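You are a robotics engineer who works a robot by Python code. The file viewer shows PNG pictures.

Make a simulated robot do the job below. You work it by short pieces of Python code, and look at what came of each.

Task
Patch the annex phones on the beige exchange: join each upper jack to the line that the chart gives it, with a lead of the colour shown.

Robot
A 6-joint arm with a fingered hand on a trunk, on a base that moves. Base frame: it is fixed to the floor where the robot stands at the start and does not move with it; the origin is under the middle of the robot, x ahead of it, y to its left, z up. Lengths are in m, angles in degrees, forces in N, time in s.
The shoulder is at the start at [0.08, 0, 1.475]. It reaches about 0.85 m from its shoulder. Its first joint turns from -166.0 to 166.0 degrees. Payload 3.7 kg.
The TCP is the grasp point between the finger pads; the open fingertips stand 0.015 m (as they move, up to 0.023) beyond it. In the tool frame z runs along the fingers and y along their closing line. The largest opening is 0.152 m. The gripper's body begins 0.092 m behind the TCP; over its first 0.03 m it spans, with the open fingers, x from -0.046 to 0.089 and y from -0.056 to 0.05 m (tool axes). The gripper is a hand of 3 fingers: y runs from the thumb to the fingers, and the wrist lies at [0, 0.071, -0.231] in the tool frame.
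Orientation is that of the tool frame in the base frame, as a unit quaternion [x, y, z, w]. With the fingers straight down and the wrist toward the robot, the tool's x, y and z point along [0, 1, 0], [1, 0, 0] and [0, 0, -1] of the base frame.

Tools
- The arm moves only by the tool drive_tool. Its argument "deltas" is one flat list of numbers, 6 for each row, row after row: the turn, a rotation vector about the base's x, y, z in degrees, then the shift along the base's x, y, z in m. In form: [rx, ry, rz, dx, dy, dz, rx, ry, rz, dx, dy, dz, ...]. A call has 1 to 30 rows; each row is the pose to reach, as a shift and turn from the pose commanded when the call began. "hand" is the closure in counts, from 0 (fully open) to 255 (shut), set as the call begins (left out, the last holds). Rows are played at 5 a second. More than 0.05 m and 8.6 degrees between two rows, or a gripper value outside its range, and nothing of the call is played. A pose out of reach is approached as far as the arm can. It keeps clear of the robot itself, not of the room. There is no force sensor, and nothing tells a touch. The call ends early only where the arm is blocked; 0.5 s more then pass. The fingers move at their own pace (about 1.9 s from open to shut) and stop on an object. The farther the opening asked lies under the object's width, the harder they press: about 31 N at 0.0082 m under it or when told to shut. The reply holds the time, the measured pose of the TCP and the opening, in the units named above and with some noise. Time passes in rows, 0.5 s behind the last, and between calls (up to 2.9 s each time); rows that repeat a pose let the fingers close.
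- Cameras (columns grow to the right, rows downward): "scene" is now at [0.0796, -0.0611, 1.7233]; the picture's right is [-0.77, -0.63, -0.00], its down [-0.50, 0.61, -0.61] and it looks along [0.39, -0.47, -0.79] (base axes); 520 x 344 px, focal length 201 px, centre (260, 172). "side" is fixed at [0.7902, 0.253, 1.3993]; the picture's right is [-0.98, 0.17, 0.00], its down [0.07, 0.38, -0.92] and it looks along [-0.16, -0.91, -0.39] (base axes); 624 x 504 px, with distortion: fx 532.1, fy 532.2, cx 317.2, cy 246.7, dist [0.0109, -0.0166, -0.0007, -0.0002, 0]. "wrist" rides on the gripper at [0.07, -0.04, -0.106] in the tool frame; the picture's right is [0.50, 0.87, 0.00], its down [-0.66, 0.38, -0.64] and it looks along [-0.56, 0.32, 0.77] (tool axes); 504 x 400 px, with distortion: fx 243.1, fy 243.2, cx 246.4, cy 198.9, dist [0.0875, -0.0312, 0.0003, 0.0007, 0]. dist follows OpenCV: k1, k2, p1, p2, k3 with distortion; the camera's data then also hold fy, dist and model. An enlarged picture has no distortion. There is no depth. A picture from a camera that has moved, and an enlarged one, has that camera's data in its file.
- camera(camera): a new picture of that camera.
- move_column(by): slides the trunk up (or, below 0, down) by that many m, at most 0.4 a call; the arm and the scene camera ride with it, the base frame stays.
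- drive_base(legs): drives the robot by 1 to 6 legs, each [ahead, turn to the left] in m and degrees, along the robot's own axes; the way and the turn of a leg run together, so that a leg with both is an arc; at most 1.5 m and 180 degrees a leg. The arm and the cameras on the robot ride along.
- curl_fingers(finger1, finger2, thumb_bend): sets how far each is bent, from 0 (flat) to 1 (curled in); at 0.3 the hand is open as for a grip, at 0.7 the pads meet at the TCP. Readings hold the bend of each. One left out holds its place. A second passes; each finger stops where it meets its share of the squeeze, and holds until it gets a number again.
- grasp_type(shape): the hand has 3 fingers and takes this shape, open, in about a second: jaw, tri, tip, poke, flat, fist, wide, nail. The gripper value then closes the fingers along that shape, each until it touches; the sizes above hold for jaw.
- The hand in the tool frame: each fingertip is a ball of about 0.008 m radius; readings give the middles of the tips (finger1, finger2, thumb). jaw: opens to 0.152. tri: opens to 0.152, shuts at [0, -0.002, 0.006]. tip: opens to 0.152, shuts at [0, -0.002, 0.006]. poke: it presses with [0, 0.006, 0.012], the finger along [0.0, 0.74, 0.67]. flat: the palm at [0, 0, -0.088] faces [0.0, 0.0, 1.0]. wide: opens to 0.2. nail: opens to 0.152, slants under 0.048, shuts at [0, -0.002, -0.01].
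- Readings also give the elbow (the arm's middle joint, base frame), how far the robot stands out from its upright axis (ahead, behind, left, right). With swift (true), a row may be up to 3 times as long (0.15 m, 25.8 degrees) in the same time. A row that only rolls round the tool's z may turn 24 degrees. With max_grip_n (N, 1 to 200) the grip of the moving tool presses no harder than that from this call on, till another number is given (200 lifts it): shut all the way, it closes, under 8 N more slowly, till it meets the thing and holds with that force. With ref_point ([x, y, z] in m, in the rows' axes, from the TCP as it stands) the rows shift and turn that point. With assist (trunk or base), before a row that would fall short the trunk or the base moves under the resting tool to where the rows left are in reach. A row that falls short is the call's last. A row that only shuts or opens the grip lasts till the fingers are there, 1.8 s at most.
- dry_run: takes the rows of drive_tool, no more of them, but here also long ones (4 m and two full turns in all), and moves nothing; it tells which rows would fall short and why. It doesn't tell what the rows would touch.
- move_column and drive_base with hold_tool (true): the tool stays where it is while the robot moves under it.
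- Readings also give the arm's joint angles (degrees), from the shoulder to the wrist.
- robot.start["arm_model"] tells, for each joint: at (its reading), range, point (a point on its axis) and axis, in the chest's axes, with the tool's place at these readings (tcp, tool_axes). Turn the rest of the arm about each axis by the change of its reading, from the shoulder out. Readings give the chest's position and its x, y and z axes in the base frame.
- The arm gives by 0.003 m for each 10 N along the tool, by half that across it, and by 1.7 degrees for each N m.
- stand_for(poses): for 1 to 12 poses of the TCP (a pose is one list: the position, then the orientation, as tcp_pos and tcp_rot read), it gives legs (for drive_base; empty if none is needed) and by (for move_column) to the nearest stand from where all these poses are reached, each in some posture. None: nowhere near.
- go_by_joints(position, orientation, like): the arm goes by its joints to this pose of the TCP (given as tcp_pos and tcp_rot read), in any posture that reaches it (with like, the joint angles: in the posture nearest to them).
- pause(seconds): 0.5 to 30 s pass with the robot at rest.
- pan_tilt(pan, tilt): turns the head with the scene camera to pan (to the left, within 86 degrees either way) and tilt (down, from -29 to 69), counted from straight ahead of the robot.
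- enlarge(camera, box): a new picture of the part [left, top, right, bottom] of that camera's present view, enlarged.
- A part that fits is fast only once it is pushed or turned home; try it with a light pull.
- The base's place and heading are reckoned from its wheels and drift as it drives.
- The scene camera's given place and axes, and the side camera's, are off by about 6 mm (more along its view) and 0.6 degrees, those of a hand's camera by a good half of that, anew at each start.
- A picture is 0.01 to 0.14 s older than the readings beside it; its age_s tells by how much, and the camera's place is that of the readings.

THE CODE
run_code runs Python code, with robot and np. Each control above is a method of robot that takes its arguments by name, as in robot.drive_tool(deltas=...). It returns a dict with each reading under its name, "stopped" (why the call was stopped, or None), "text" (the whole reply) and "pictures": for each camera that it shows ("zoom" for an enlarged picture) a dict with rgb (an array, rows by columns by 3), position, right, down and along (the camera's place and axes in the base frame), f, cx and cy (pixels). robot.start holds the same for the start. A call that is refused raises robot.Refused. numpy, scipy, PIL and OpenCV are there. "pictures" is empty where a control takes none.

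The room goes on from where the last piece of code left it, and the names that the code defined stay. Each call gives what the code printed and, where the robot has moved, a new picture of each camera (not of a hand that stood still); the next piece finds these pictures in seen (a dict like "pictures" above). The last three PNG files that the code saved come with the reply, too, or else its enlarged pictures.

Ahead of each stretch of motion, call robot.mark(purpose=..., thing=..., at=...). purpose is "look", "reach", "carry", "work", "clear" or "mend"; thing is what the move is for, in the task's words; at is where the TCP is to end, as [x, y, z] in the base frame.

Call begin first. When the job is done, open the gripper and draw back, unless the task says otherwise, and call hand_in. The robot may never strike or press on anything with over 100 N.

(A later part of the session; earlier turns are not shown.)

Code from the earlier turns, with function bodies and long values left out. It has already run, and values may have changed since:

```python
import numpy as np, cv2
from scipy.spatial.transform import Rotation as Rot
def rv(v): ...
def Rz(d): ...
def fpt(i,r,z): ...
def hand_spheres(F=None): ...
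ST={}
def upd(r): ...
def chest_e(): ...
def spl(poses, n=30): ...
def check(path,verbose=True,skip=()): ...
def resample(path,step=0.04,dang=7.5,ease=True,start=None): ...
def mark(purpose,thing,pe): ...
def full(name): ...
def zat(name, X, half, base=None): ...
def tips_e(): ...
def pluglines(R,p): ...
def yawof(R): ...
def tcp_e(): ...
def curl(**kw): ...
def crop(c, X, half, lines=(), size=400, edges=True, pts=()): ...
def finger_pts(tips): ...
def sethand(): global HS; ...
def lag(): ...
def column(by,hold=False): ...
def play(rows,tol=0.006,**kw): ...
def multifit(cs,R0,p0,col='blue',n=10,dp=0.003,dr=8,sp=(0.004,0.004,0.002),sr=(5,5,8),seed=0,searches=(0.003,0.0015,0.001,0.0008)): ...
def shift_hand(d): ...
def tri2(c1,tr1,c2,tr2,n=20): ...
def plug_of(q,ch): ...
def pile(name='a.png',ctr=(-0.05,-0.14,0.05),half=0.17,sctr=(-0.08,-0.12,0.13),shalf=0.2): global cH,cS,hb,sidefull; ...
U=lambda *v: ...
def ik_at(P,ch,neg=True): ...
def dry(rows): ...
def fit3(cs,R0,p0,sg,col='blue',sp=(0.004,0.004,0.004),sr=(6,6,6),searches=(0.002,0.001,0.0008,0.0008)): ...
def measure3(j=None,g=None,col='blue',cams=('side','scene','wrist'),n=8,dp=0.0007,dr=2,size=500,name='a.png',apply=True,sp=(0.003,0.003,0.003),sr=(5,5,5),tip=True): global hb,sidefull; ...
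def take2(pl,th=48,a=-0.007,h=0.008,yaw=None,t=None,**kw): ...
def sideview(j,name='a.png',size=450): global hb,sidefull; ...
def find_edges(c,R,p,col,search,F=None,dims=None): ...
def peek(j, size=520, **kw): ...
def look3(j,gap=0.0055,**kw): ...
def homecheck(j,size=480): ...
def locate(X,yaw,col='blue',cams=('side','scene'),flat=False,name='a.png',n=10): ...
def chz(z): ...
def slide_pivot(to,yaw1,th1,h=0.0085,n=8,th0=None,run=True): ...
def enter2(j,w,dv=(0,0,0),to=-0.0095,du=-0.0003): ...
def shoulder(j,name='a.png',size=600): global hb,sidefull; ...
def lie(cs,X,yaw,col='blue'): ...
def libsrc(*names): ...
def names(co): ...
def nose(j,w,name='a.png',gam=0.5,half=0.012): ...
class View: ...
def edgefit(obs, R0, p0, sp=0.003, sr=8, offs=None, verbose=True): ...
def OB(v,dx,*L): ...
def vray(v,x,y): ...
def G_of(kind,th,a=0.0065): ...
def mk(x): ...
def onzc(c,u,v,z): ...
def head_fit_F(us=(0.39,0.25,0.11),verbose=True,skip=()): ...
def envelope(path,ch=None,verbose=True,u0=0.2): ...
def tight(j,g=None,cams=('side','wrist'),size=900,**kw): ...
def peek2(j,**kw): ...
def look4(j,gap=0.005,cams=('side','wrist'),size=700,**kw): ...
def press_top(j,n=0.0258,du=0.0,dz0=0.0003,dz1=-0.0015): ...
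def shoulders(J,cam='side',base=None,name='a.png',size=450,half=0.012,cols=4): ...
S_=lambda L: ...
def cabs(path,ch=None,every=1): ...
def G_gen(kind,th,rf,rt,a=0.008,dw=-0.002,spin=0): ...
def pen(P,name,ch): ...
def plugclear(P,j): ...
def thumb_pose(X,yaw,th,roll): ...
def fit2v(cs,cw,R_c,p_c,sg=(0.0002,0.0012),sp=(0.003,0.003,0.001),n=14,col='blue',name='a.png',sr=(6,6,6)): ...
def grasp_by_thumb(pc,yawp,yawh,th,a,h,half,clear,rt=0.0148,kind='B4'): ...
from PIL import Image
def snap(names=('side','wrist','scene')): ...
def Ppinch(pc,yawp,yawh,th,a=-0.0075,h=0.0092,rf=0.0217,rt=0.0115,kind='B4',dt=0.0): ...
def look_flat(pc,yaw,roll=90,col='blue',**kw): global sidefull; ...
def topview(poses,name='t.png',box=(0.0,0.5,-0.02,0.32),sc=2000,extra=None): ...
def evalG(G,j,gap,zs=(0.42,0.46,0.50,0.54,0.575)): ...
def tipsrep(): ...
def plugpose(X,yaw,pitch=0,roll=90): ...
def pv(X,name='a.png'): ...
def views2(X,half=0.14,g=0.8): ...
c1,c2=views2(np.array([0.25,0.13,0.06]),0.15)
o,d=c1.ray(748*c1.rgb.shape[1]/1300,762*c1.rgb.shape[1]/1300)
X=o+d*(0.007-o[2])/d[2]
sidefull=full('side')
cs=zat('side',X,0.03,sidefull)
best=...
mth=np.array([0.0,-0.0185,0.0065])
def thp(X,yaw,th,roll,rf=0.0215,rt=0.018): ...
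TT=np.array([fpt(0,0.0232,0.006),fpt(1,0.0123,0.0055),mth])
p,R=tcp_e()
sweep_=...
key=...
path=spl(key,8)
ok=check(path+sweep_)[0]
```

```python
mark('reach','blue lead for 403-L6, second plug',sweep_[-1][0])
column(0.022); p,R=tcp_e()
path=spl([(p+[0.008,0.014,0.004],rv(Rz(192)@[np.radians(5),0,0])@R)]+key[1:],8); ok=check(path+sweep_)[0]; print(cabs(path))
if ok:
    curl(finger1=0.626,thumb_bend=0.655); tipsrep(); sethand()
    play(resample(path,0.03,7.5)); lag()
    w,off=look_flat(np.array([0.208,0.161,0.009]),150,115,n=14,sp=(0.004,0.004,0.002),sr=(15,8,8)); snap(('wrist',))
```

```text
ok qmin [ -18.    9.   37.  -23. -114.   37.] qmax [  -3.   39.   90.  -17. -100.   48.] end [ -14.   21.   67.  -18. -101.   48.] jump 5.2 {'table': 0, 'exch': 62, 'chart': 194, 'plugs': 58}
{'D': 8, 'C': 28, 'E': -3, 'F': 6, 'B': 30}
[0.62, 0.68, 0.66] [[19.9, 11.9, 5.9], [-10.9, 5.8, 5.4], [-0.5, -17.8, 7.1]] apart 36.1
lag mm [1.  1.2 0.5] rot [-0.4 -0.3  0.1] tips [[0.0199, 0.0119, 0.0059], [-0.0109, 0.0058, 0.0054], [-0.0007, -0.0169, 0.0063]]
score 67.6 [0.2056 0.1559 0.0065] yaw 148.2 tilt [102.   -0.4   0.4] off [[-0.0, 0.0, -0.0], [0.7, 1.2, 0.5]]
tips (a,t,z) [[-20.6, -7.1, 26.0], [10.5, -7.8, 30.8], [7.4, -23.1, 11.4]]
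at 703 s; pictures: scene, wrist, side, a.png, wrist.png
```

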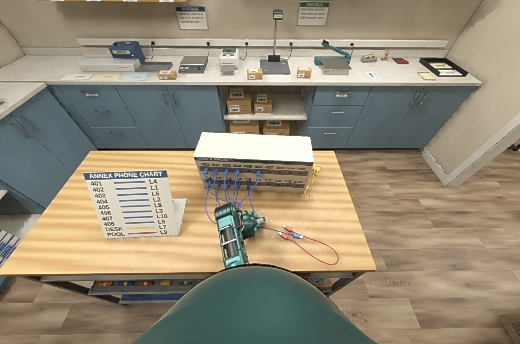

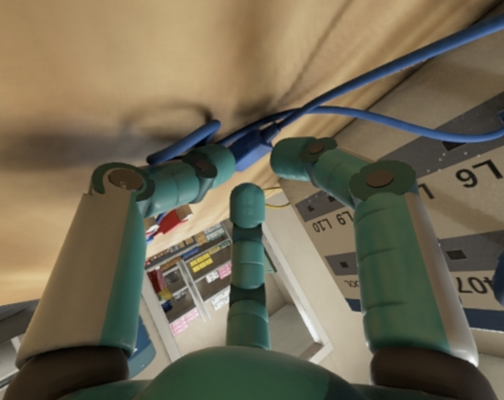

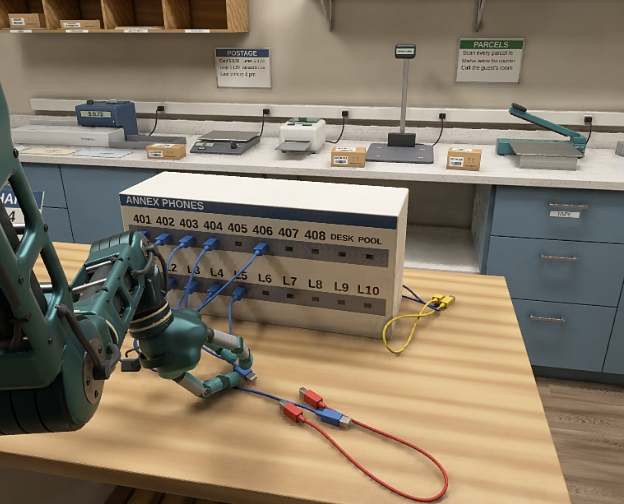

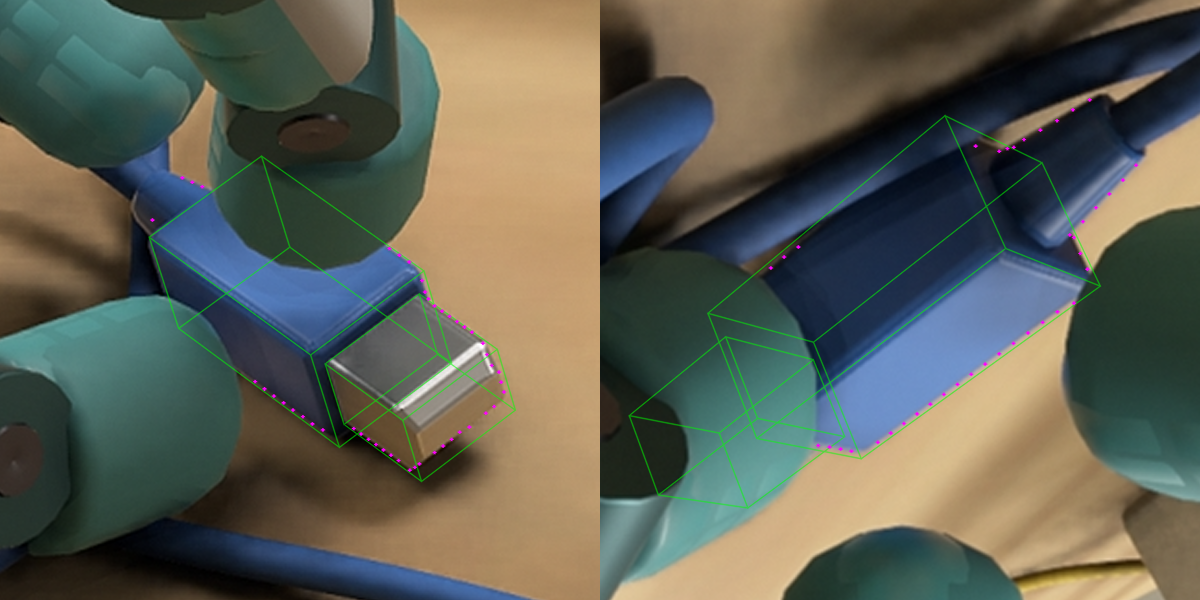

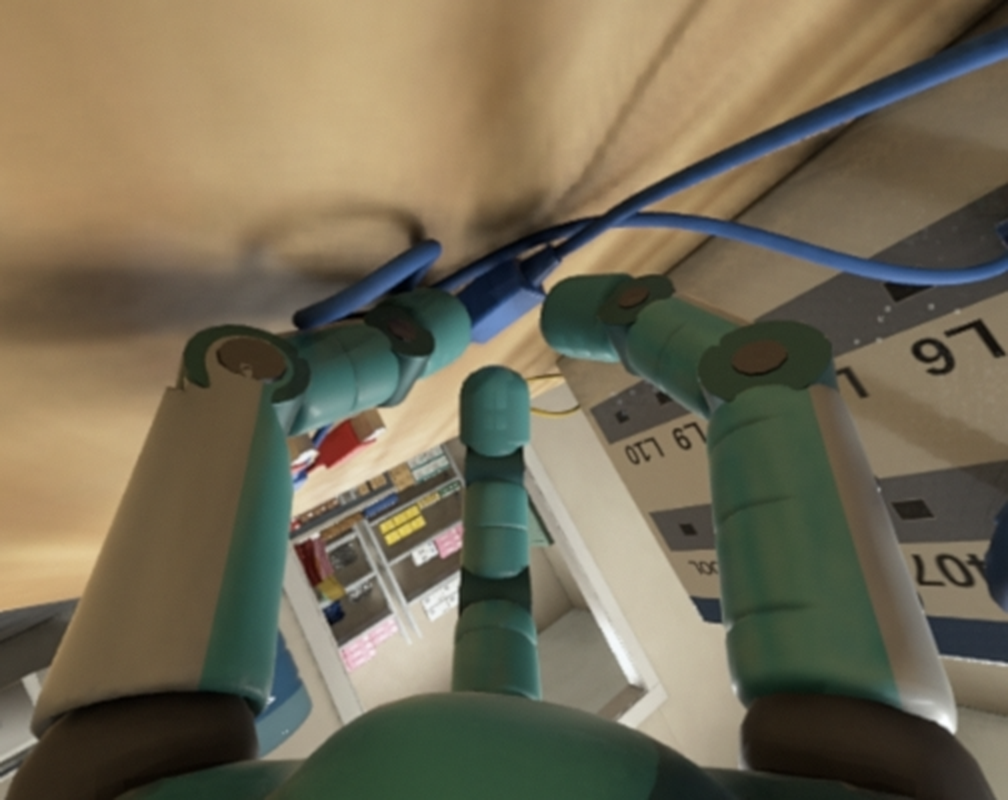

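```python
shift_hand(off*[1,1,1]); p,R=tcp_e(); print(p+R@mth)
rows=[thp([0.2125,0.175,0.0098],204,44,25),thp([0.211,0.170,0.0092],203,44,25),thp([0.2085,0.1655,0.009],201,44.5,24),thp([0.2055,0.1605,0.009],199,45,23),thp([0.202,0.155,0.009],197,45,22),thp([0.1985,0.150,0.009],196,45,21)]
if check(rows)[0]:
    play(rows); lag(); w,off=look_flat(np.array([0.197,0.135,0.0065]),168,90,n=14,sp=(0.005,0.004,0.001),sr=(10,6,12)); snap(('wrist',))
```

```text
[0.2122 0.1802 0.01  ]
ok qmin [ -17.   12.   65.  -18. -100.   43.] qmax [-15.  22.  81. -17. -99.  50.] end [ -15.   22.   65.  -17. -100.   50.] jump 3.8 {'table': 0, 'exch': 104, 'chart': 190, 'plugs': 69}
lag mm [ 1.6 -1.7  0.8] rot [-0.3 -0.1  0.1] tips [[0.0199, 0.0119, 0.0059], [-0.0109, 0.0058, 0.0054], [-0.0007, -0.0169, 0.0063]]
score 36.5 [0.2117 0.1329 0.009 ] yaw 168.4 tilt [136.6   6.  -15.3] off [[-0.1, -0.0, -0.0], [1.9, -2.7, 0.4]]
tips (a,t,z) [[-2.6, 17.5, 23.1], [23.6, 1.7, 30.3], [14.5, -11.0, 10.9]]
at 705 s; pictures: scene, wrist, side, a.png, wrist.png
```

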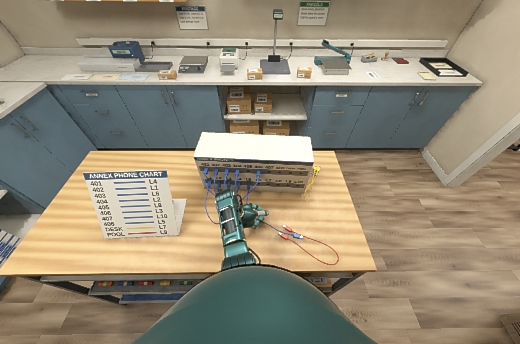

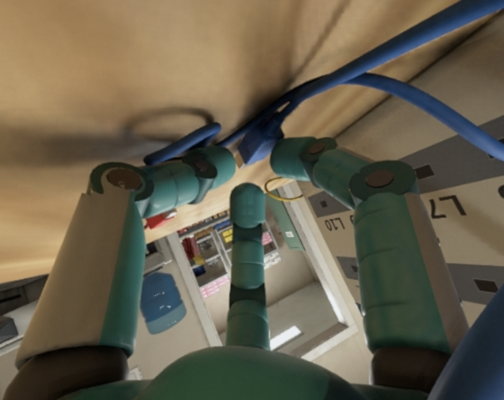

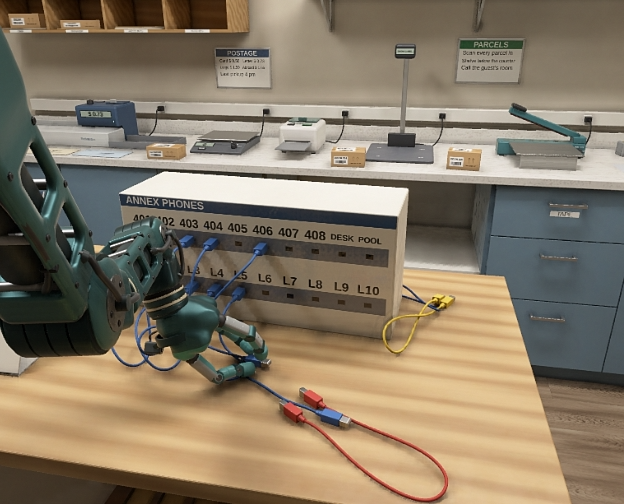

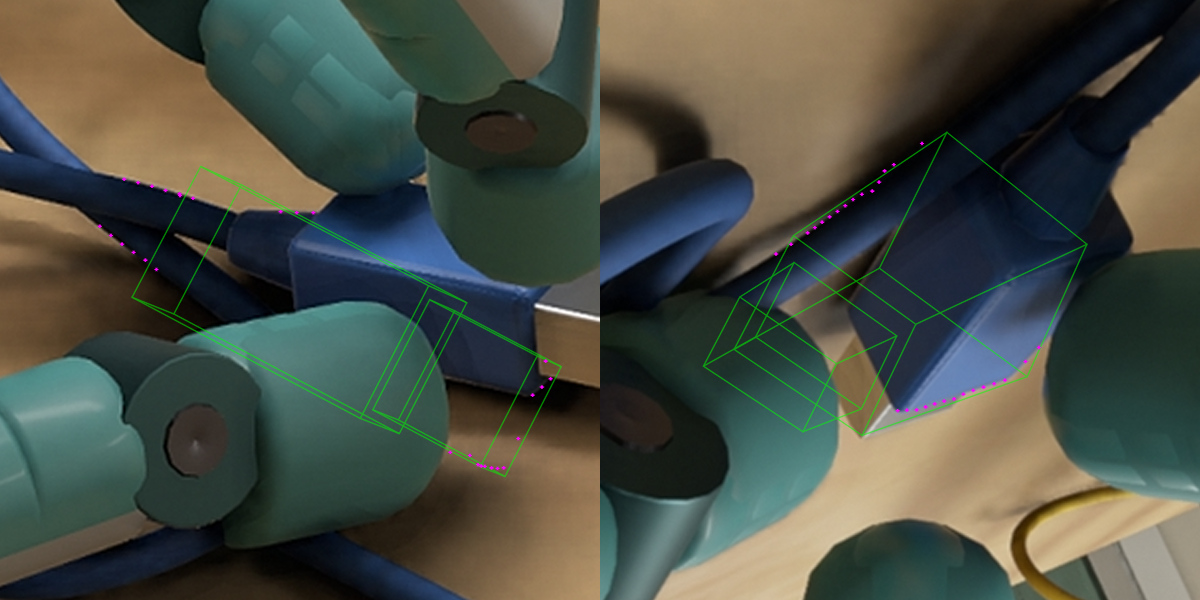

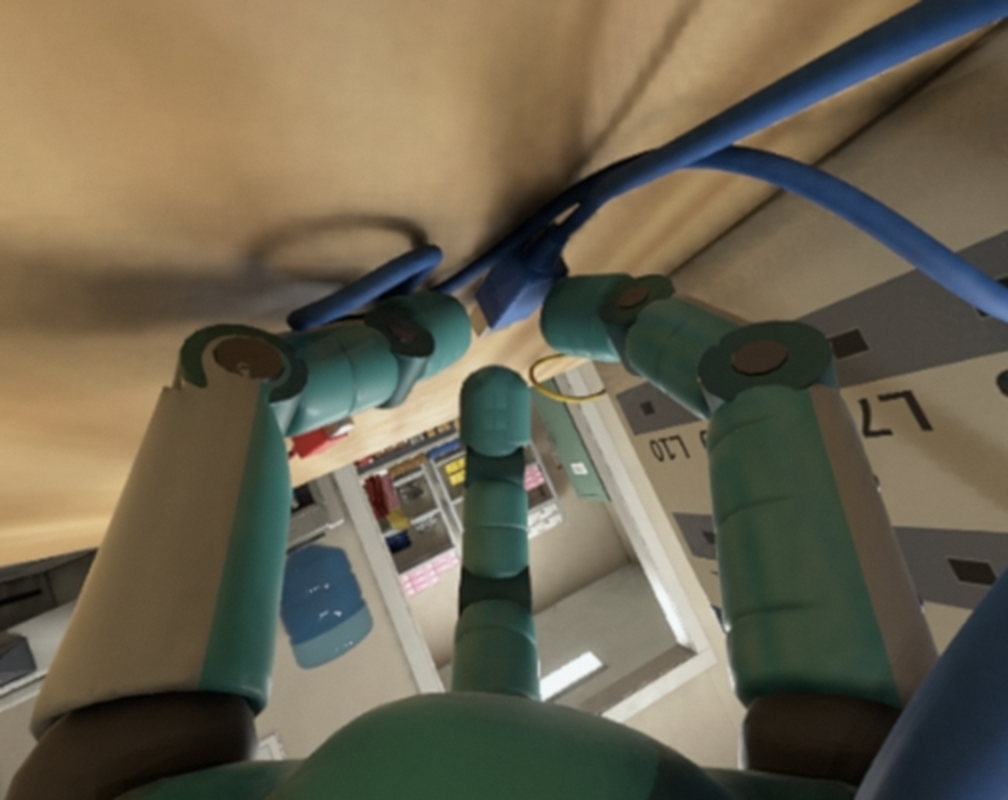

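```python
w,off=look_flat(np.array([0.192,0.128,0.007]),182,84,n=16,sp=(0.003,0.003,0.001),sr=(8,4,6))
```

```text
score 70.7 [0.1998 0.1246 0.0074] yaw 172.2 tilt [88.1 -1.5  1.4] off [[-0.0, 0.0, -0.0], [-0.1, 1.0, 1.2]]
tips (a,t,z) [[-9.5, 4.4, 23.9], [15.6, -13.2, 31.0], [5.6, -25.2, 11.6]]
at 705 s; pictures: a.png
```

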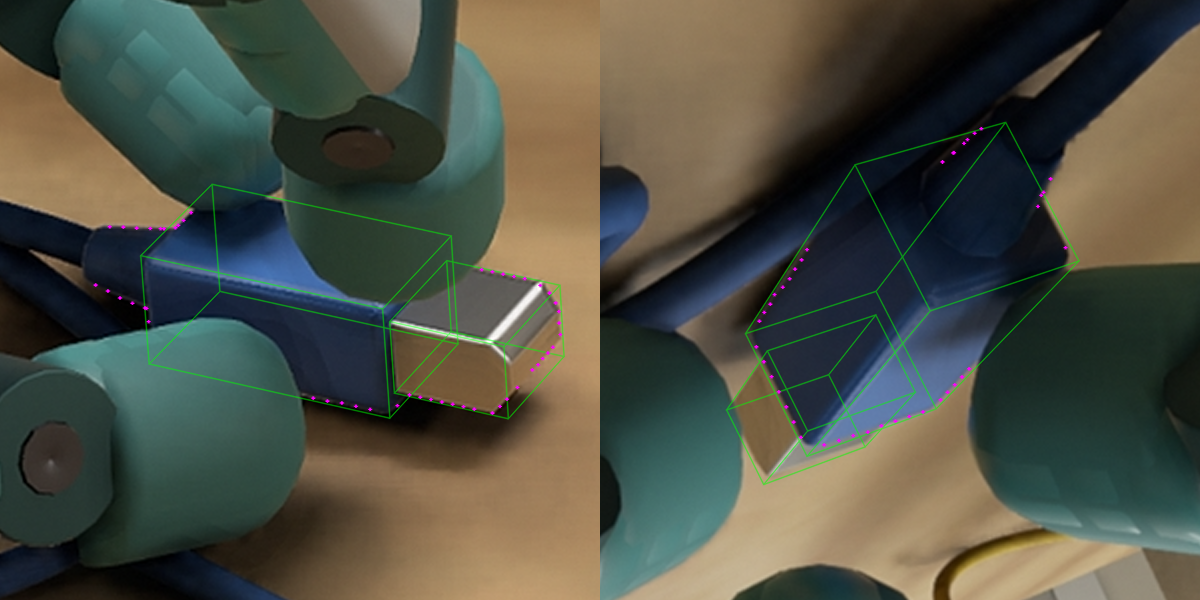

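```python
rows=[thp([0.1995,0.150,0.013],196,45,20),thp([0.202,0.149,0.0165],196,45,19),thp([0.2045,0.148,0.0165],196,45,18),thp([0.2045,0.1475,0.0145],196,45,17),thp([0.2035,0.147,0.011],196,45,17),thp([0.203,0.1465,0.0088],196,45,17)]
if check(rows)[0]:
    play(rows); lag(); w,off=look_flat(np.array([0.201,0.13,0.007]),168,90,n=16,sp=(0.004,0.004,0.001),sr=(8,4,8)); snap(('wrist',))
```

```text
ok qmin [ -15.   23.   58.  -17. -103.   49.] qmax [ -15.   27.   65.  -17. -101.   50.] end [ -15.   27.   58.  -17. -101.   50.] jump 2.2 {'table': 1, 'exch': 98, 'chart': 178, 'plugs': 63}
lag mm [ 0.  -1.3  1. ] rot [-0.3 -0.5  0.3] tips [[0.0199, 0.0119, 0.0059], [-0.0109, 0.0058, 0.0054], [-0.0007, -0.0169, 0.0063]]
score 48.9 [0.1992 0.1291 0.0091] yaw 161.7 tilt [108.4   0.4  -0.6] off [[-0.0, 0.0, -0.0], [0.6, 0.4, 1.3]]
tips (a,t,z) [[-18.9, 9.7, 21.5], [8.6, -2.5, 30.4], [1.7, -17.3, 11.5]]
at 706 s; pictures: scene, wrist, side, a.png, wrist.png
```

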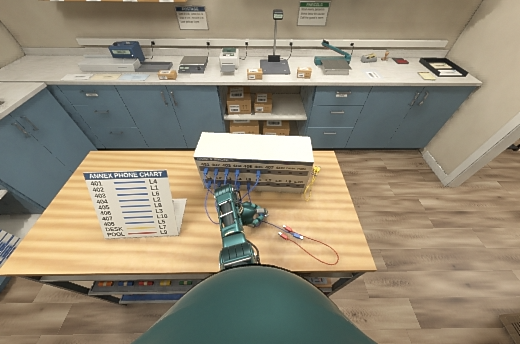

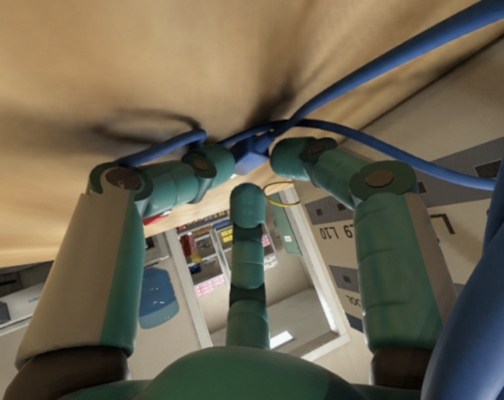

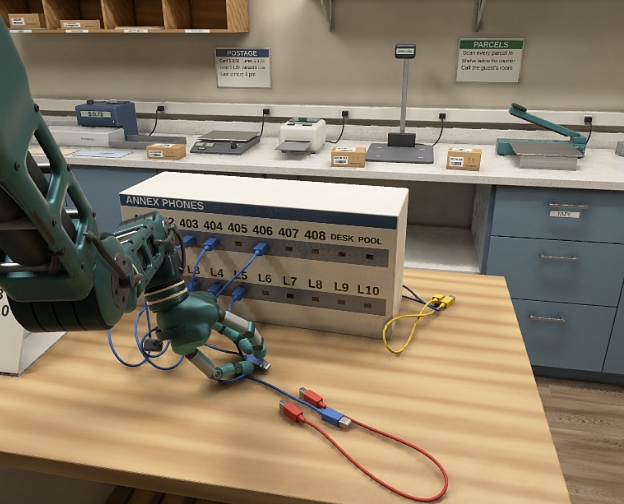

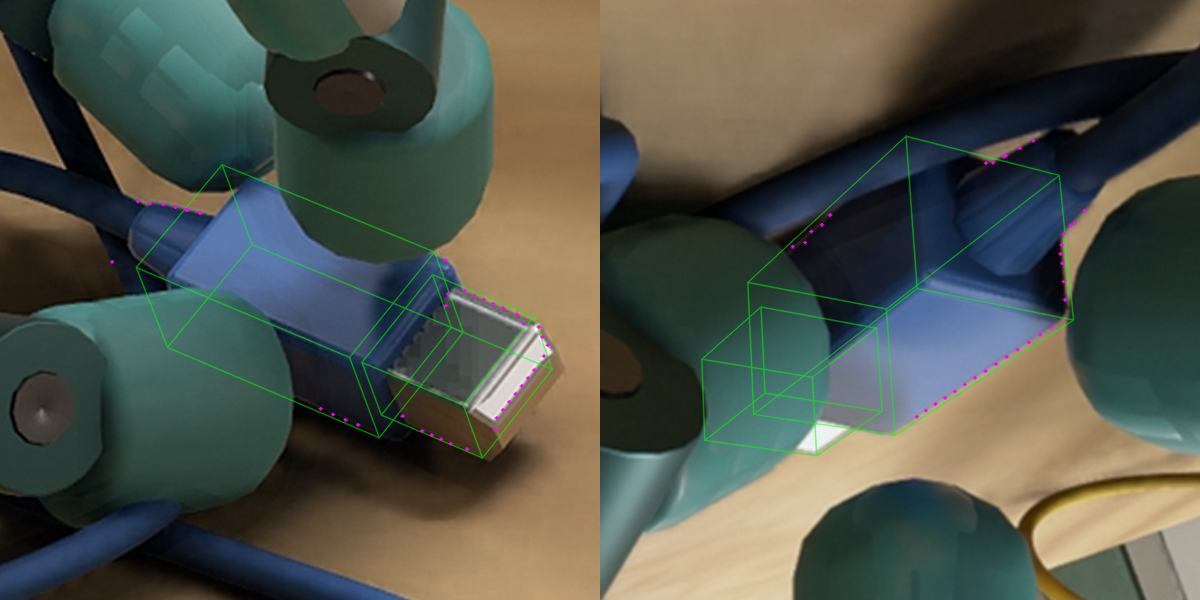

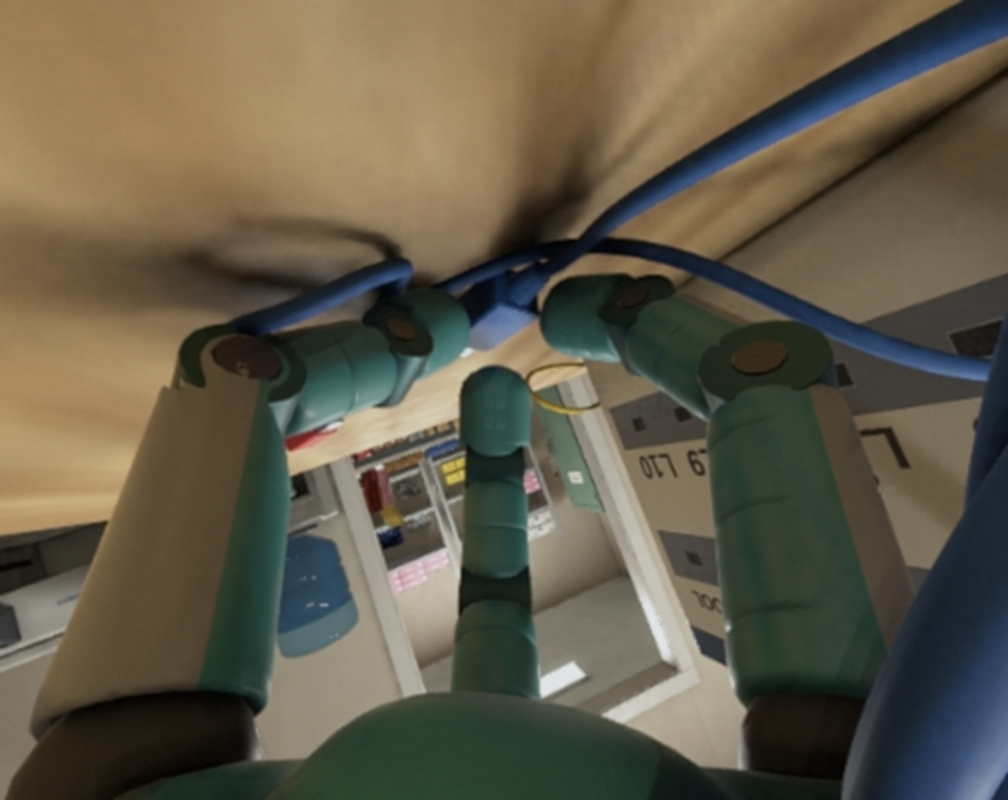

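```python
w,off=look_flat(np.array([0.1965,0.130,0.0085]),162,106,n=16,sp=(0.002,0.002,0.001),sr=(6,6,5))
print(chest_e()[1],tips_e().round(4))
```

```text
score 58.4 [0.1964 0.1292 0.0087] yaw 159.2 tilt [111.3  -0.1   0.1] off [[-0.0, -0.0, -0.0], [-0.7, 1.0, 1.3]]
tips (a,t,z) [[-20.5, 7.9, 21.4], [7.5, -3.1, 30.4], [1.4, -18.2, 11.5]]
[0.1918 0.6749 0.5737] [[0.2135 0.1136 0.0201]
 [0.1912 0.1338 0.0291]
 [0.2023 0.1457 0.0102]]
at 706 s; pictures: a.png
```

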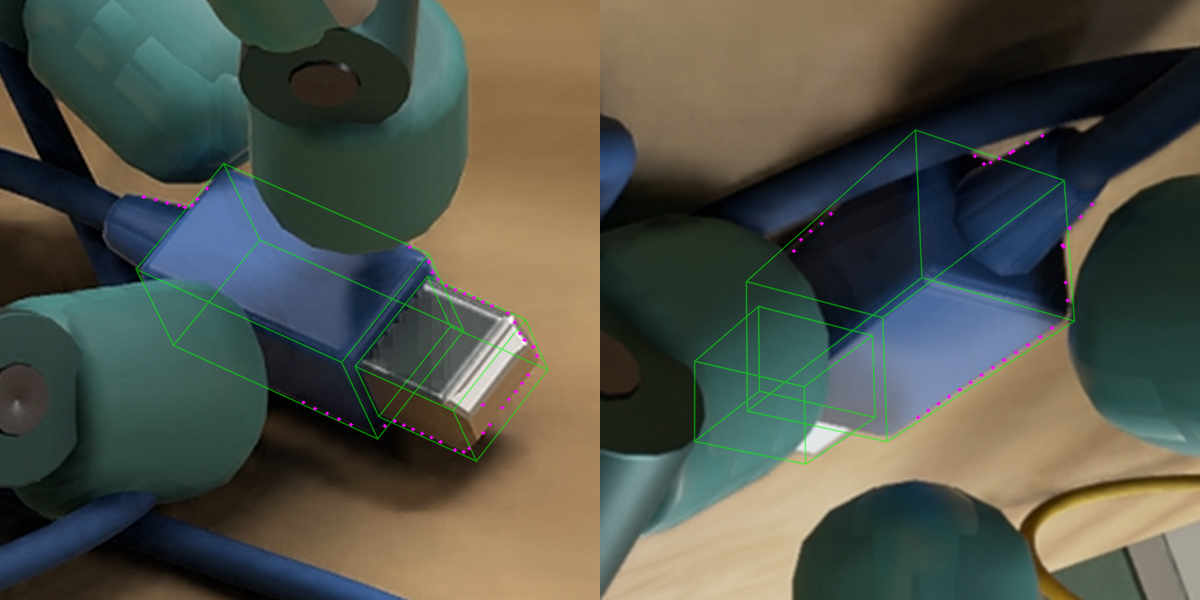

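```python
shift_hand(off); p,R=tcp_e(); X0=p+R@mth; print(X0)
rows=[thp(X0+[0.0003,-0.0003,0.0008],199,45,12),thp(X0+[0.0006,-0.001,0.0012],201,45,6),thp(X0+[0,-0.0015,0.0012],201,45,0),thp(X0+[-0.002,-0.002,0.0012],201,45,-2)]
for z in (0.54,0.548,0.556): print(z,[None if ik_at(P,chz(z)) is None else ik_at(P,chz(z))[[2,4]].round().tolist() for P in rows])
TT=np.array(ST['r']['fingertips']); print([((TT@P[1].T+P[0]-w[1]*[1,1,0])@Rz(159)*1e3).round(1)[[0,2]].tolist() for P in rows])
mark('reach','blue lead for 403-L6, second plug',rows[-1][0]); column(-0.027,True)
if check(rows)[0]:
    play(rows); curl(finger1=0.638,thumb_bend=0.665); tipsrep(); sethand(); lag()
    w,off=look_flat(np.array([0.193,0.130,0.0075]),167,95,n=16,sp=(0.004,0.003,0.0015),sr=(10,6,8)); snap(('wrist',))
```

```text
[0.2023 0.1475 0.0101]
0.54 [[62.0, -111.0], [54.0, -112.0], [39.0, -110.0], [31.0, -108.0]]
0.548 [[60.0, -109.0], [51.0, -110.0], [35.0, -107.0], [25.0, -104.0]]
0.556 [[58.0, -107.0], [48.0, -108.0], [29.0, -104.0], None]
[[[-22.8, 7.5, 19.2], [0.9, -17.9, 12.3]], [[-24.7, 7.7, 15.8], [0.2, -17.2, 12.6]], [[-24.5, 8.6, 12.0], [0.5, -16.4, 12.5]], [[-22.8, 9.8, 10.8], [2.2, -15.2, 12.4]]]
ok qmin [ -15.   28.   25.  -20. -110.   42.] qmax [ -15.   45.   60.  -19. -104.   44.] end [ -15.   45.   25.  -20. -104.   44.] jump 16.3 {'table': 3, 'exch': 73, 'chart': 155, 'plugs': 52}
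[0.63, 0.68, 0.66] [[18.7, 10.2, 6.1], [-10.9, 5.8, 5.4], [-0.3, -15.9, 6.0]] apart 32.3
lag mm [-0.9  0.4  0.2] rot [-0.4 -0.3 -0.1] tips [[0.0187, 0.0102, 0.0061], [-0.0109, 0.0058, 0.0054], [-0.0003, -0.0159, 0.006]]
score 55.3 [0.1952 0.128  0.0097] yaw 175.3 tilt [92.6 -4.6  4.9] off [[-0.0, -0.0, 0.0], [0.1, 0.1, -0.8]]
tips (a,t,z) [[-19.4, 12.6, 10.0], [3.0, 2.0, 26.8], [-4.0, -15.8, 12.0]]
at 710 s; pictures: scene, wrist, side, a.png, wrist.png
```

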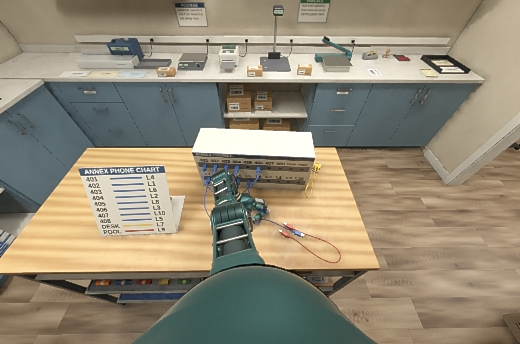

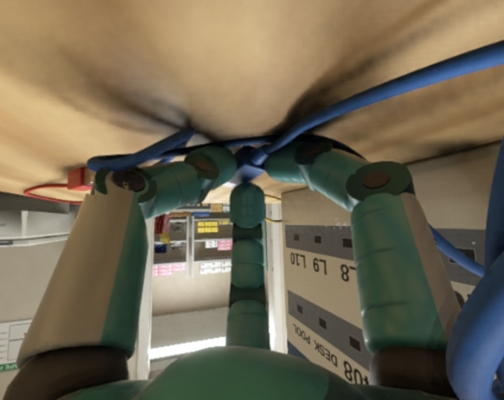

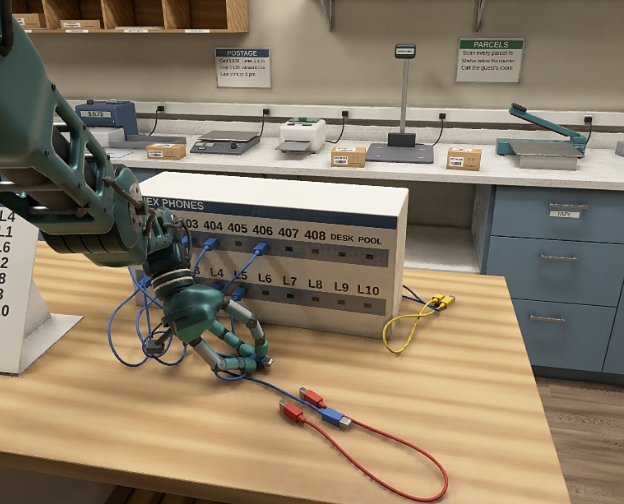

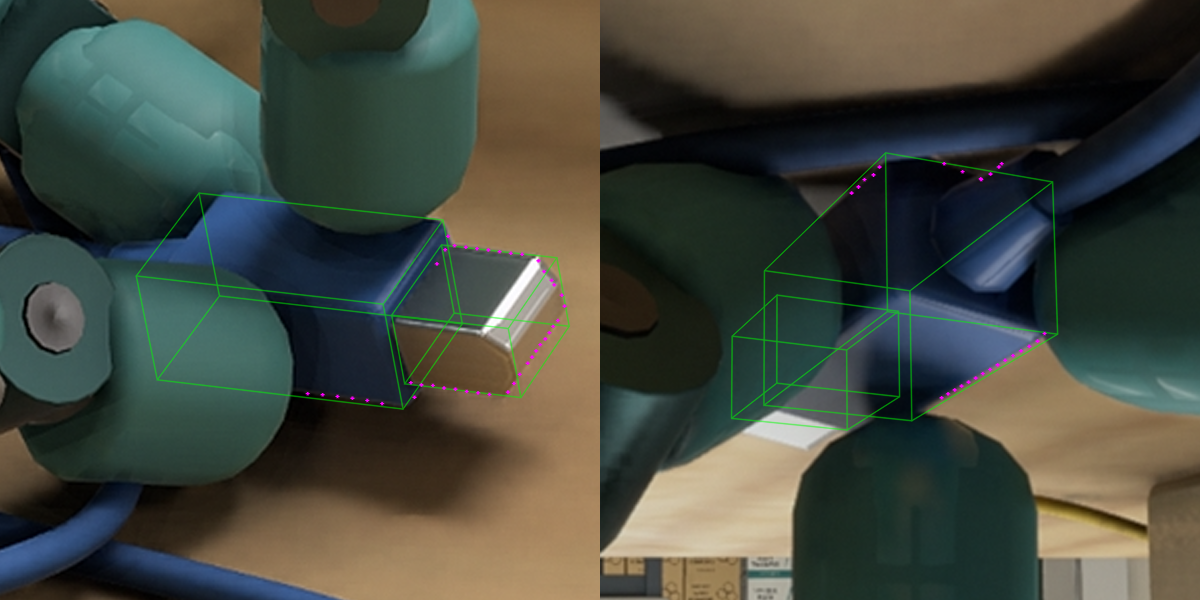

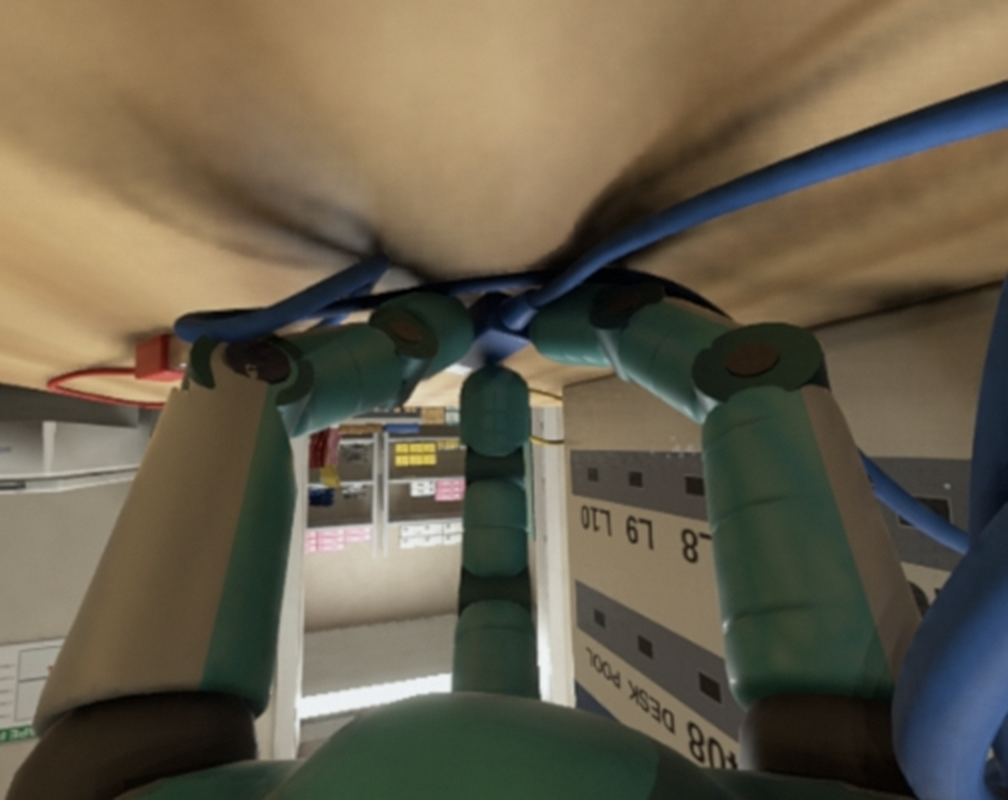

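```python
curl(thumb_bend=0.71); tipsrep()
upd(robot.pause(seconds=0.6)); tipsrep(); sethand()
m_=tips_e()[[0,2]].mean(0)
w,off=look_flat(m_+Rz(195)@[0.011,0,0],193,78,n=16,sp=(0.004,0.003,0.003),sr=(12,10,10)); pv(m_+Rz(195)@[0.008,0,0],'b.png')
```

```text
[0.66, 0.67, 0.69] [[14.4, 7.9, 5.7], [-11.4, 7.0, 7.1], [0.5, -9.7, 6.8]] apart 22.5
[0.63, 0.68, 0.7] [[19.4, 11.2, 6.1], [-10.7, 6.1, 6.3], [-0.8, -6.7, 6.1]] apart 27.0
Traceback (most recent call last):
  File "code405", line 6, in look_flat
    return fit2v(cs,cw,Rz(yaw)@rv([np.radians(roll),0,0]),pc,col=col,**kw)
  File "code390", line 4, in fit2v
    o=fit3([cs,cw],Rz(rng.normal()*4*(k>0))@R_c@rv([np.radians(rng.normal()*4*(k>0)),0,0]),np.array(p_c)+rng.normal(size=3)*[0.0015,0.0015,0.0003]*(k>0),list(sg),col,sp,sr,searches=(0.004,0.002,0.001,0.0008))
  File "code228", line 12, in fit3
    sol=least_squares(res,x,loss=loss,x_scale=np.minimum(pri,np.r_[[0.02]*3,[0.001]*(m-3)])); x=sol.x
  File "code228", line 8, in res
    R,p=pose(x); return np.r_[np.concatenate([((mv(k,x).proj(q@R.T+p)-uv)*nn).sum(1)/np.maximum(0.5,pp*0.00012)/wt for k,(q,N,uv,nn,pp,wt) in Ed]),x/pri]
                              ~~~~~~~~~~~~~~^^^^^^^^^^^^^^^^^^^^^^^^^^^^^^^^^^^^^^^^^^^^^^^^^^^^^^^^^^^^^^^^^^^^^^^^^^^^^^^^^^^^^^^^^^^^^^^^^^^^^^
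ValueError: need at least one array to concatenate
at 712 s; pictures: scene, wrist, side, 2974_zoom.png, 2976_zoom.png
```

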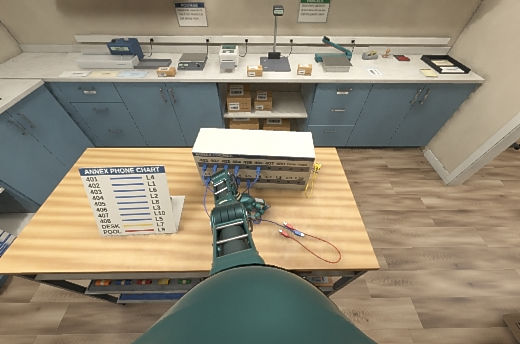

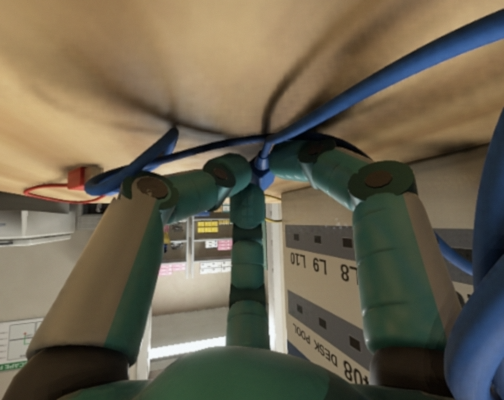

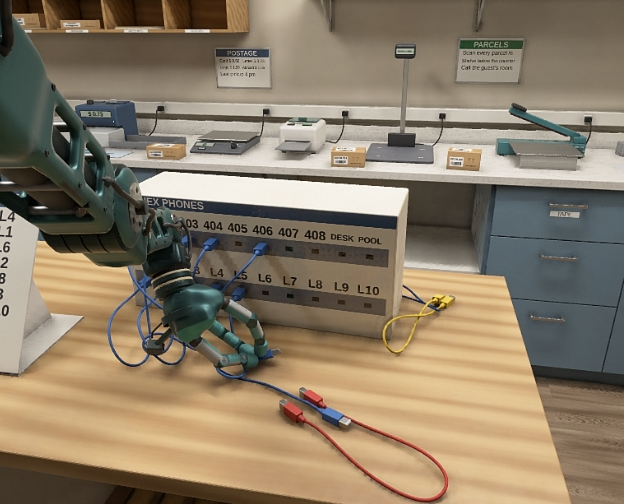

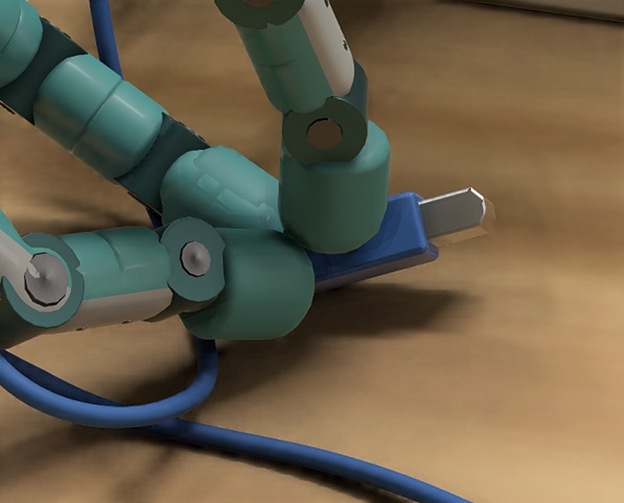

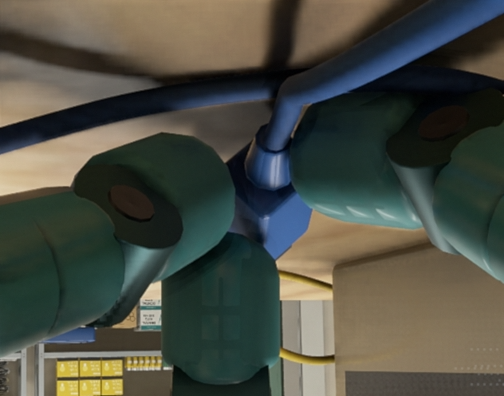

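```python
curl(finger1=0.63,thumb_bend=0.658); tipsrep(); sethand()
try:
    w,off=look_flat(np.array([0.192,0.128,0.0075]),172,90,n=16,sp=(0.005,0.004,0.0015),sr=(15,6,10))
except Exception as e: print(e)
pv(tips_e()[[0,2]].mean(0)+Rz(190)@[0.008,0,-0.003],'b.png'); snap(('wrist',))
```

```text
[0.63, 0.68, 0.64] [[19.4, 11.2, 6.1], [-10.7, 6.1, 6.3], [0.9, -18.1, 5.9]] apart 34.7
need at least one array to concatenate
at 713 s; pictures: scene, wrist, side, b.png, wrist.png
```

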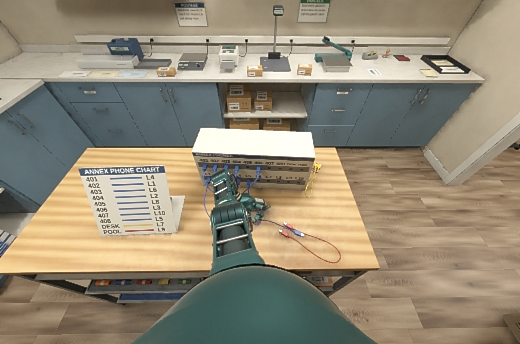

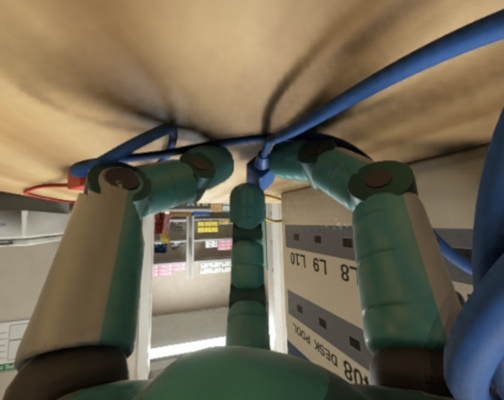

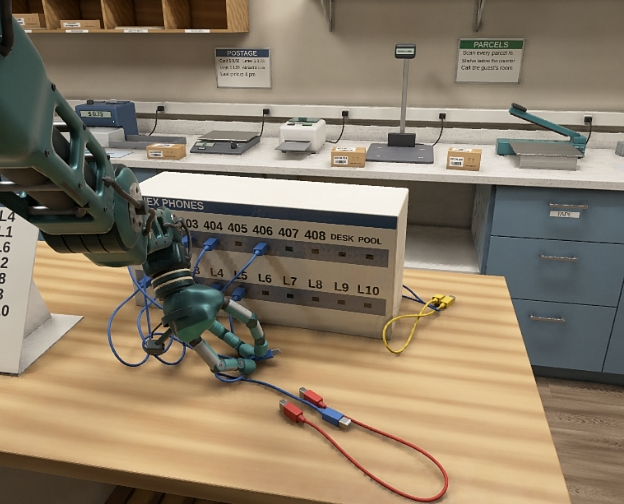

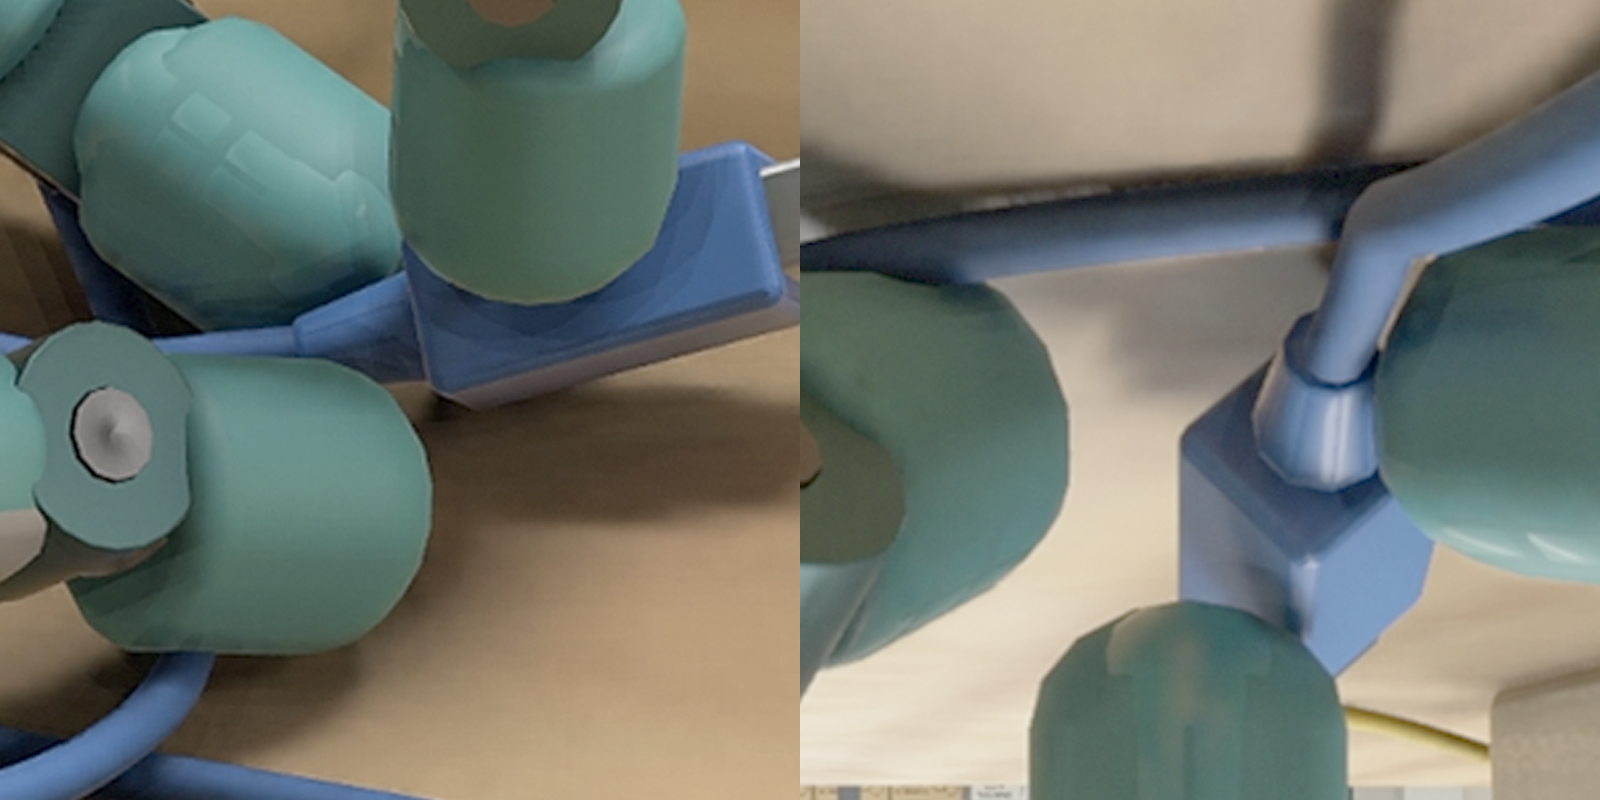

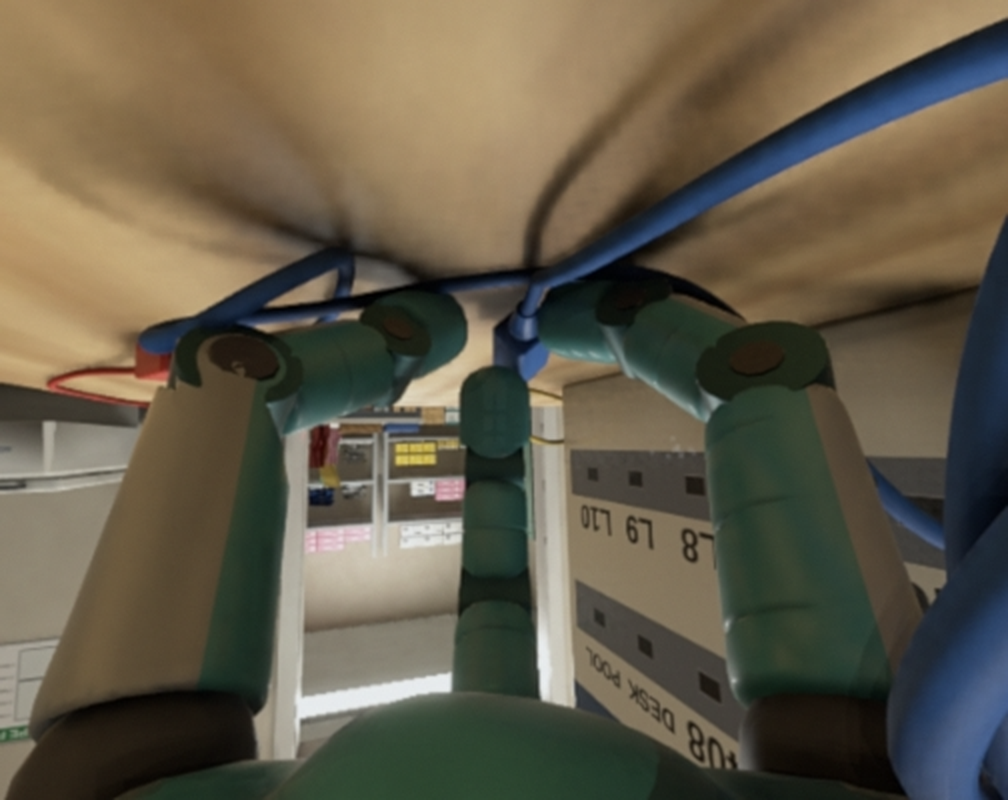

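```python
curl(thumb_bend=0.70); tipsrep()
curl(finger1=0.74); tipsrep()
upd(robot.pause(seconds=0.6)); tipsrep(); sethand()
pv(tips_e()[[0,2]].mean(0)+Rz(195)@[0.014,0,0],'b.png')
```

```text
[0.63, 0.68, 0.7] [[19.4, 11.2, 6.1], [-10.7, 6.1, 6.3], [0.6, -7.3, 5.8]] apart 26.4
[0.72, 0.68, 0.7] [[4.6, 2.5, 3.4], [-9.5, 6.3, 7.0], [0.3, -8.8, 5.9]] apart 12.3
[0.72, 0.68, 0.7] [[4.6, 2.5, 3.4], [-11.5, 6.2, 6.8], [0.3, -8.8, 5.9]] apart 12.3
at 716 s; pictures: scene, wrist, side, b.png
```

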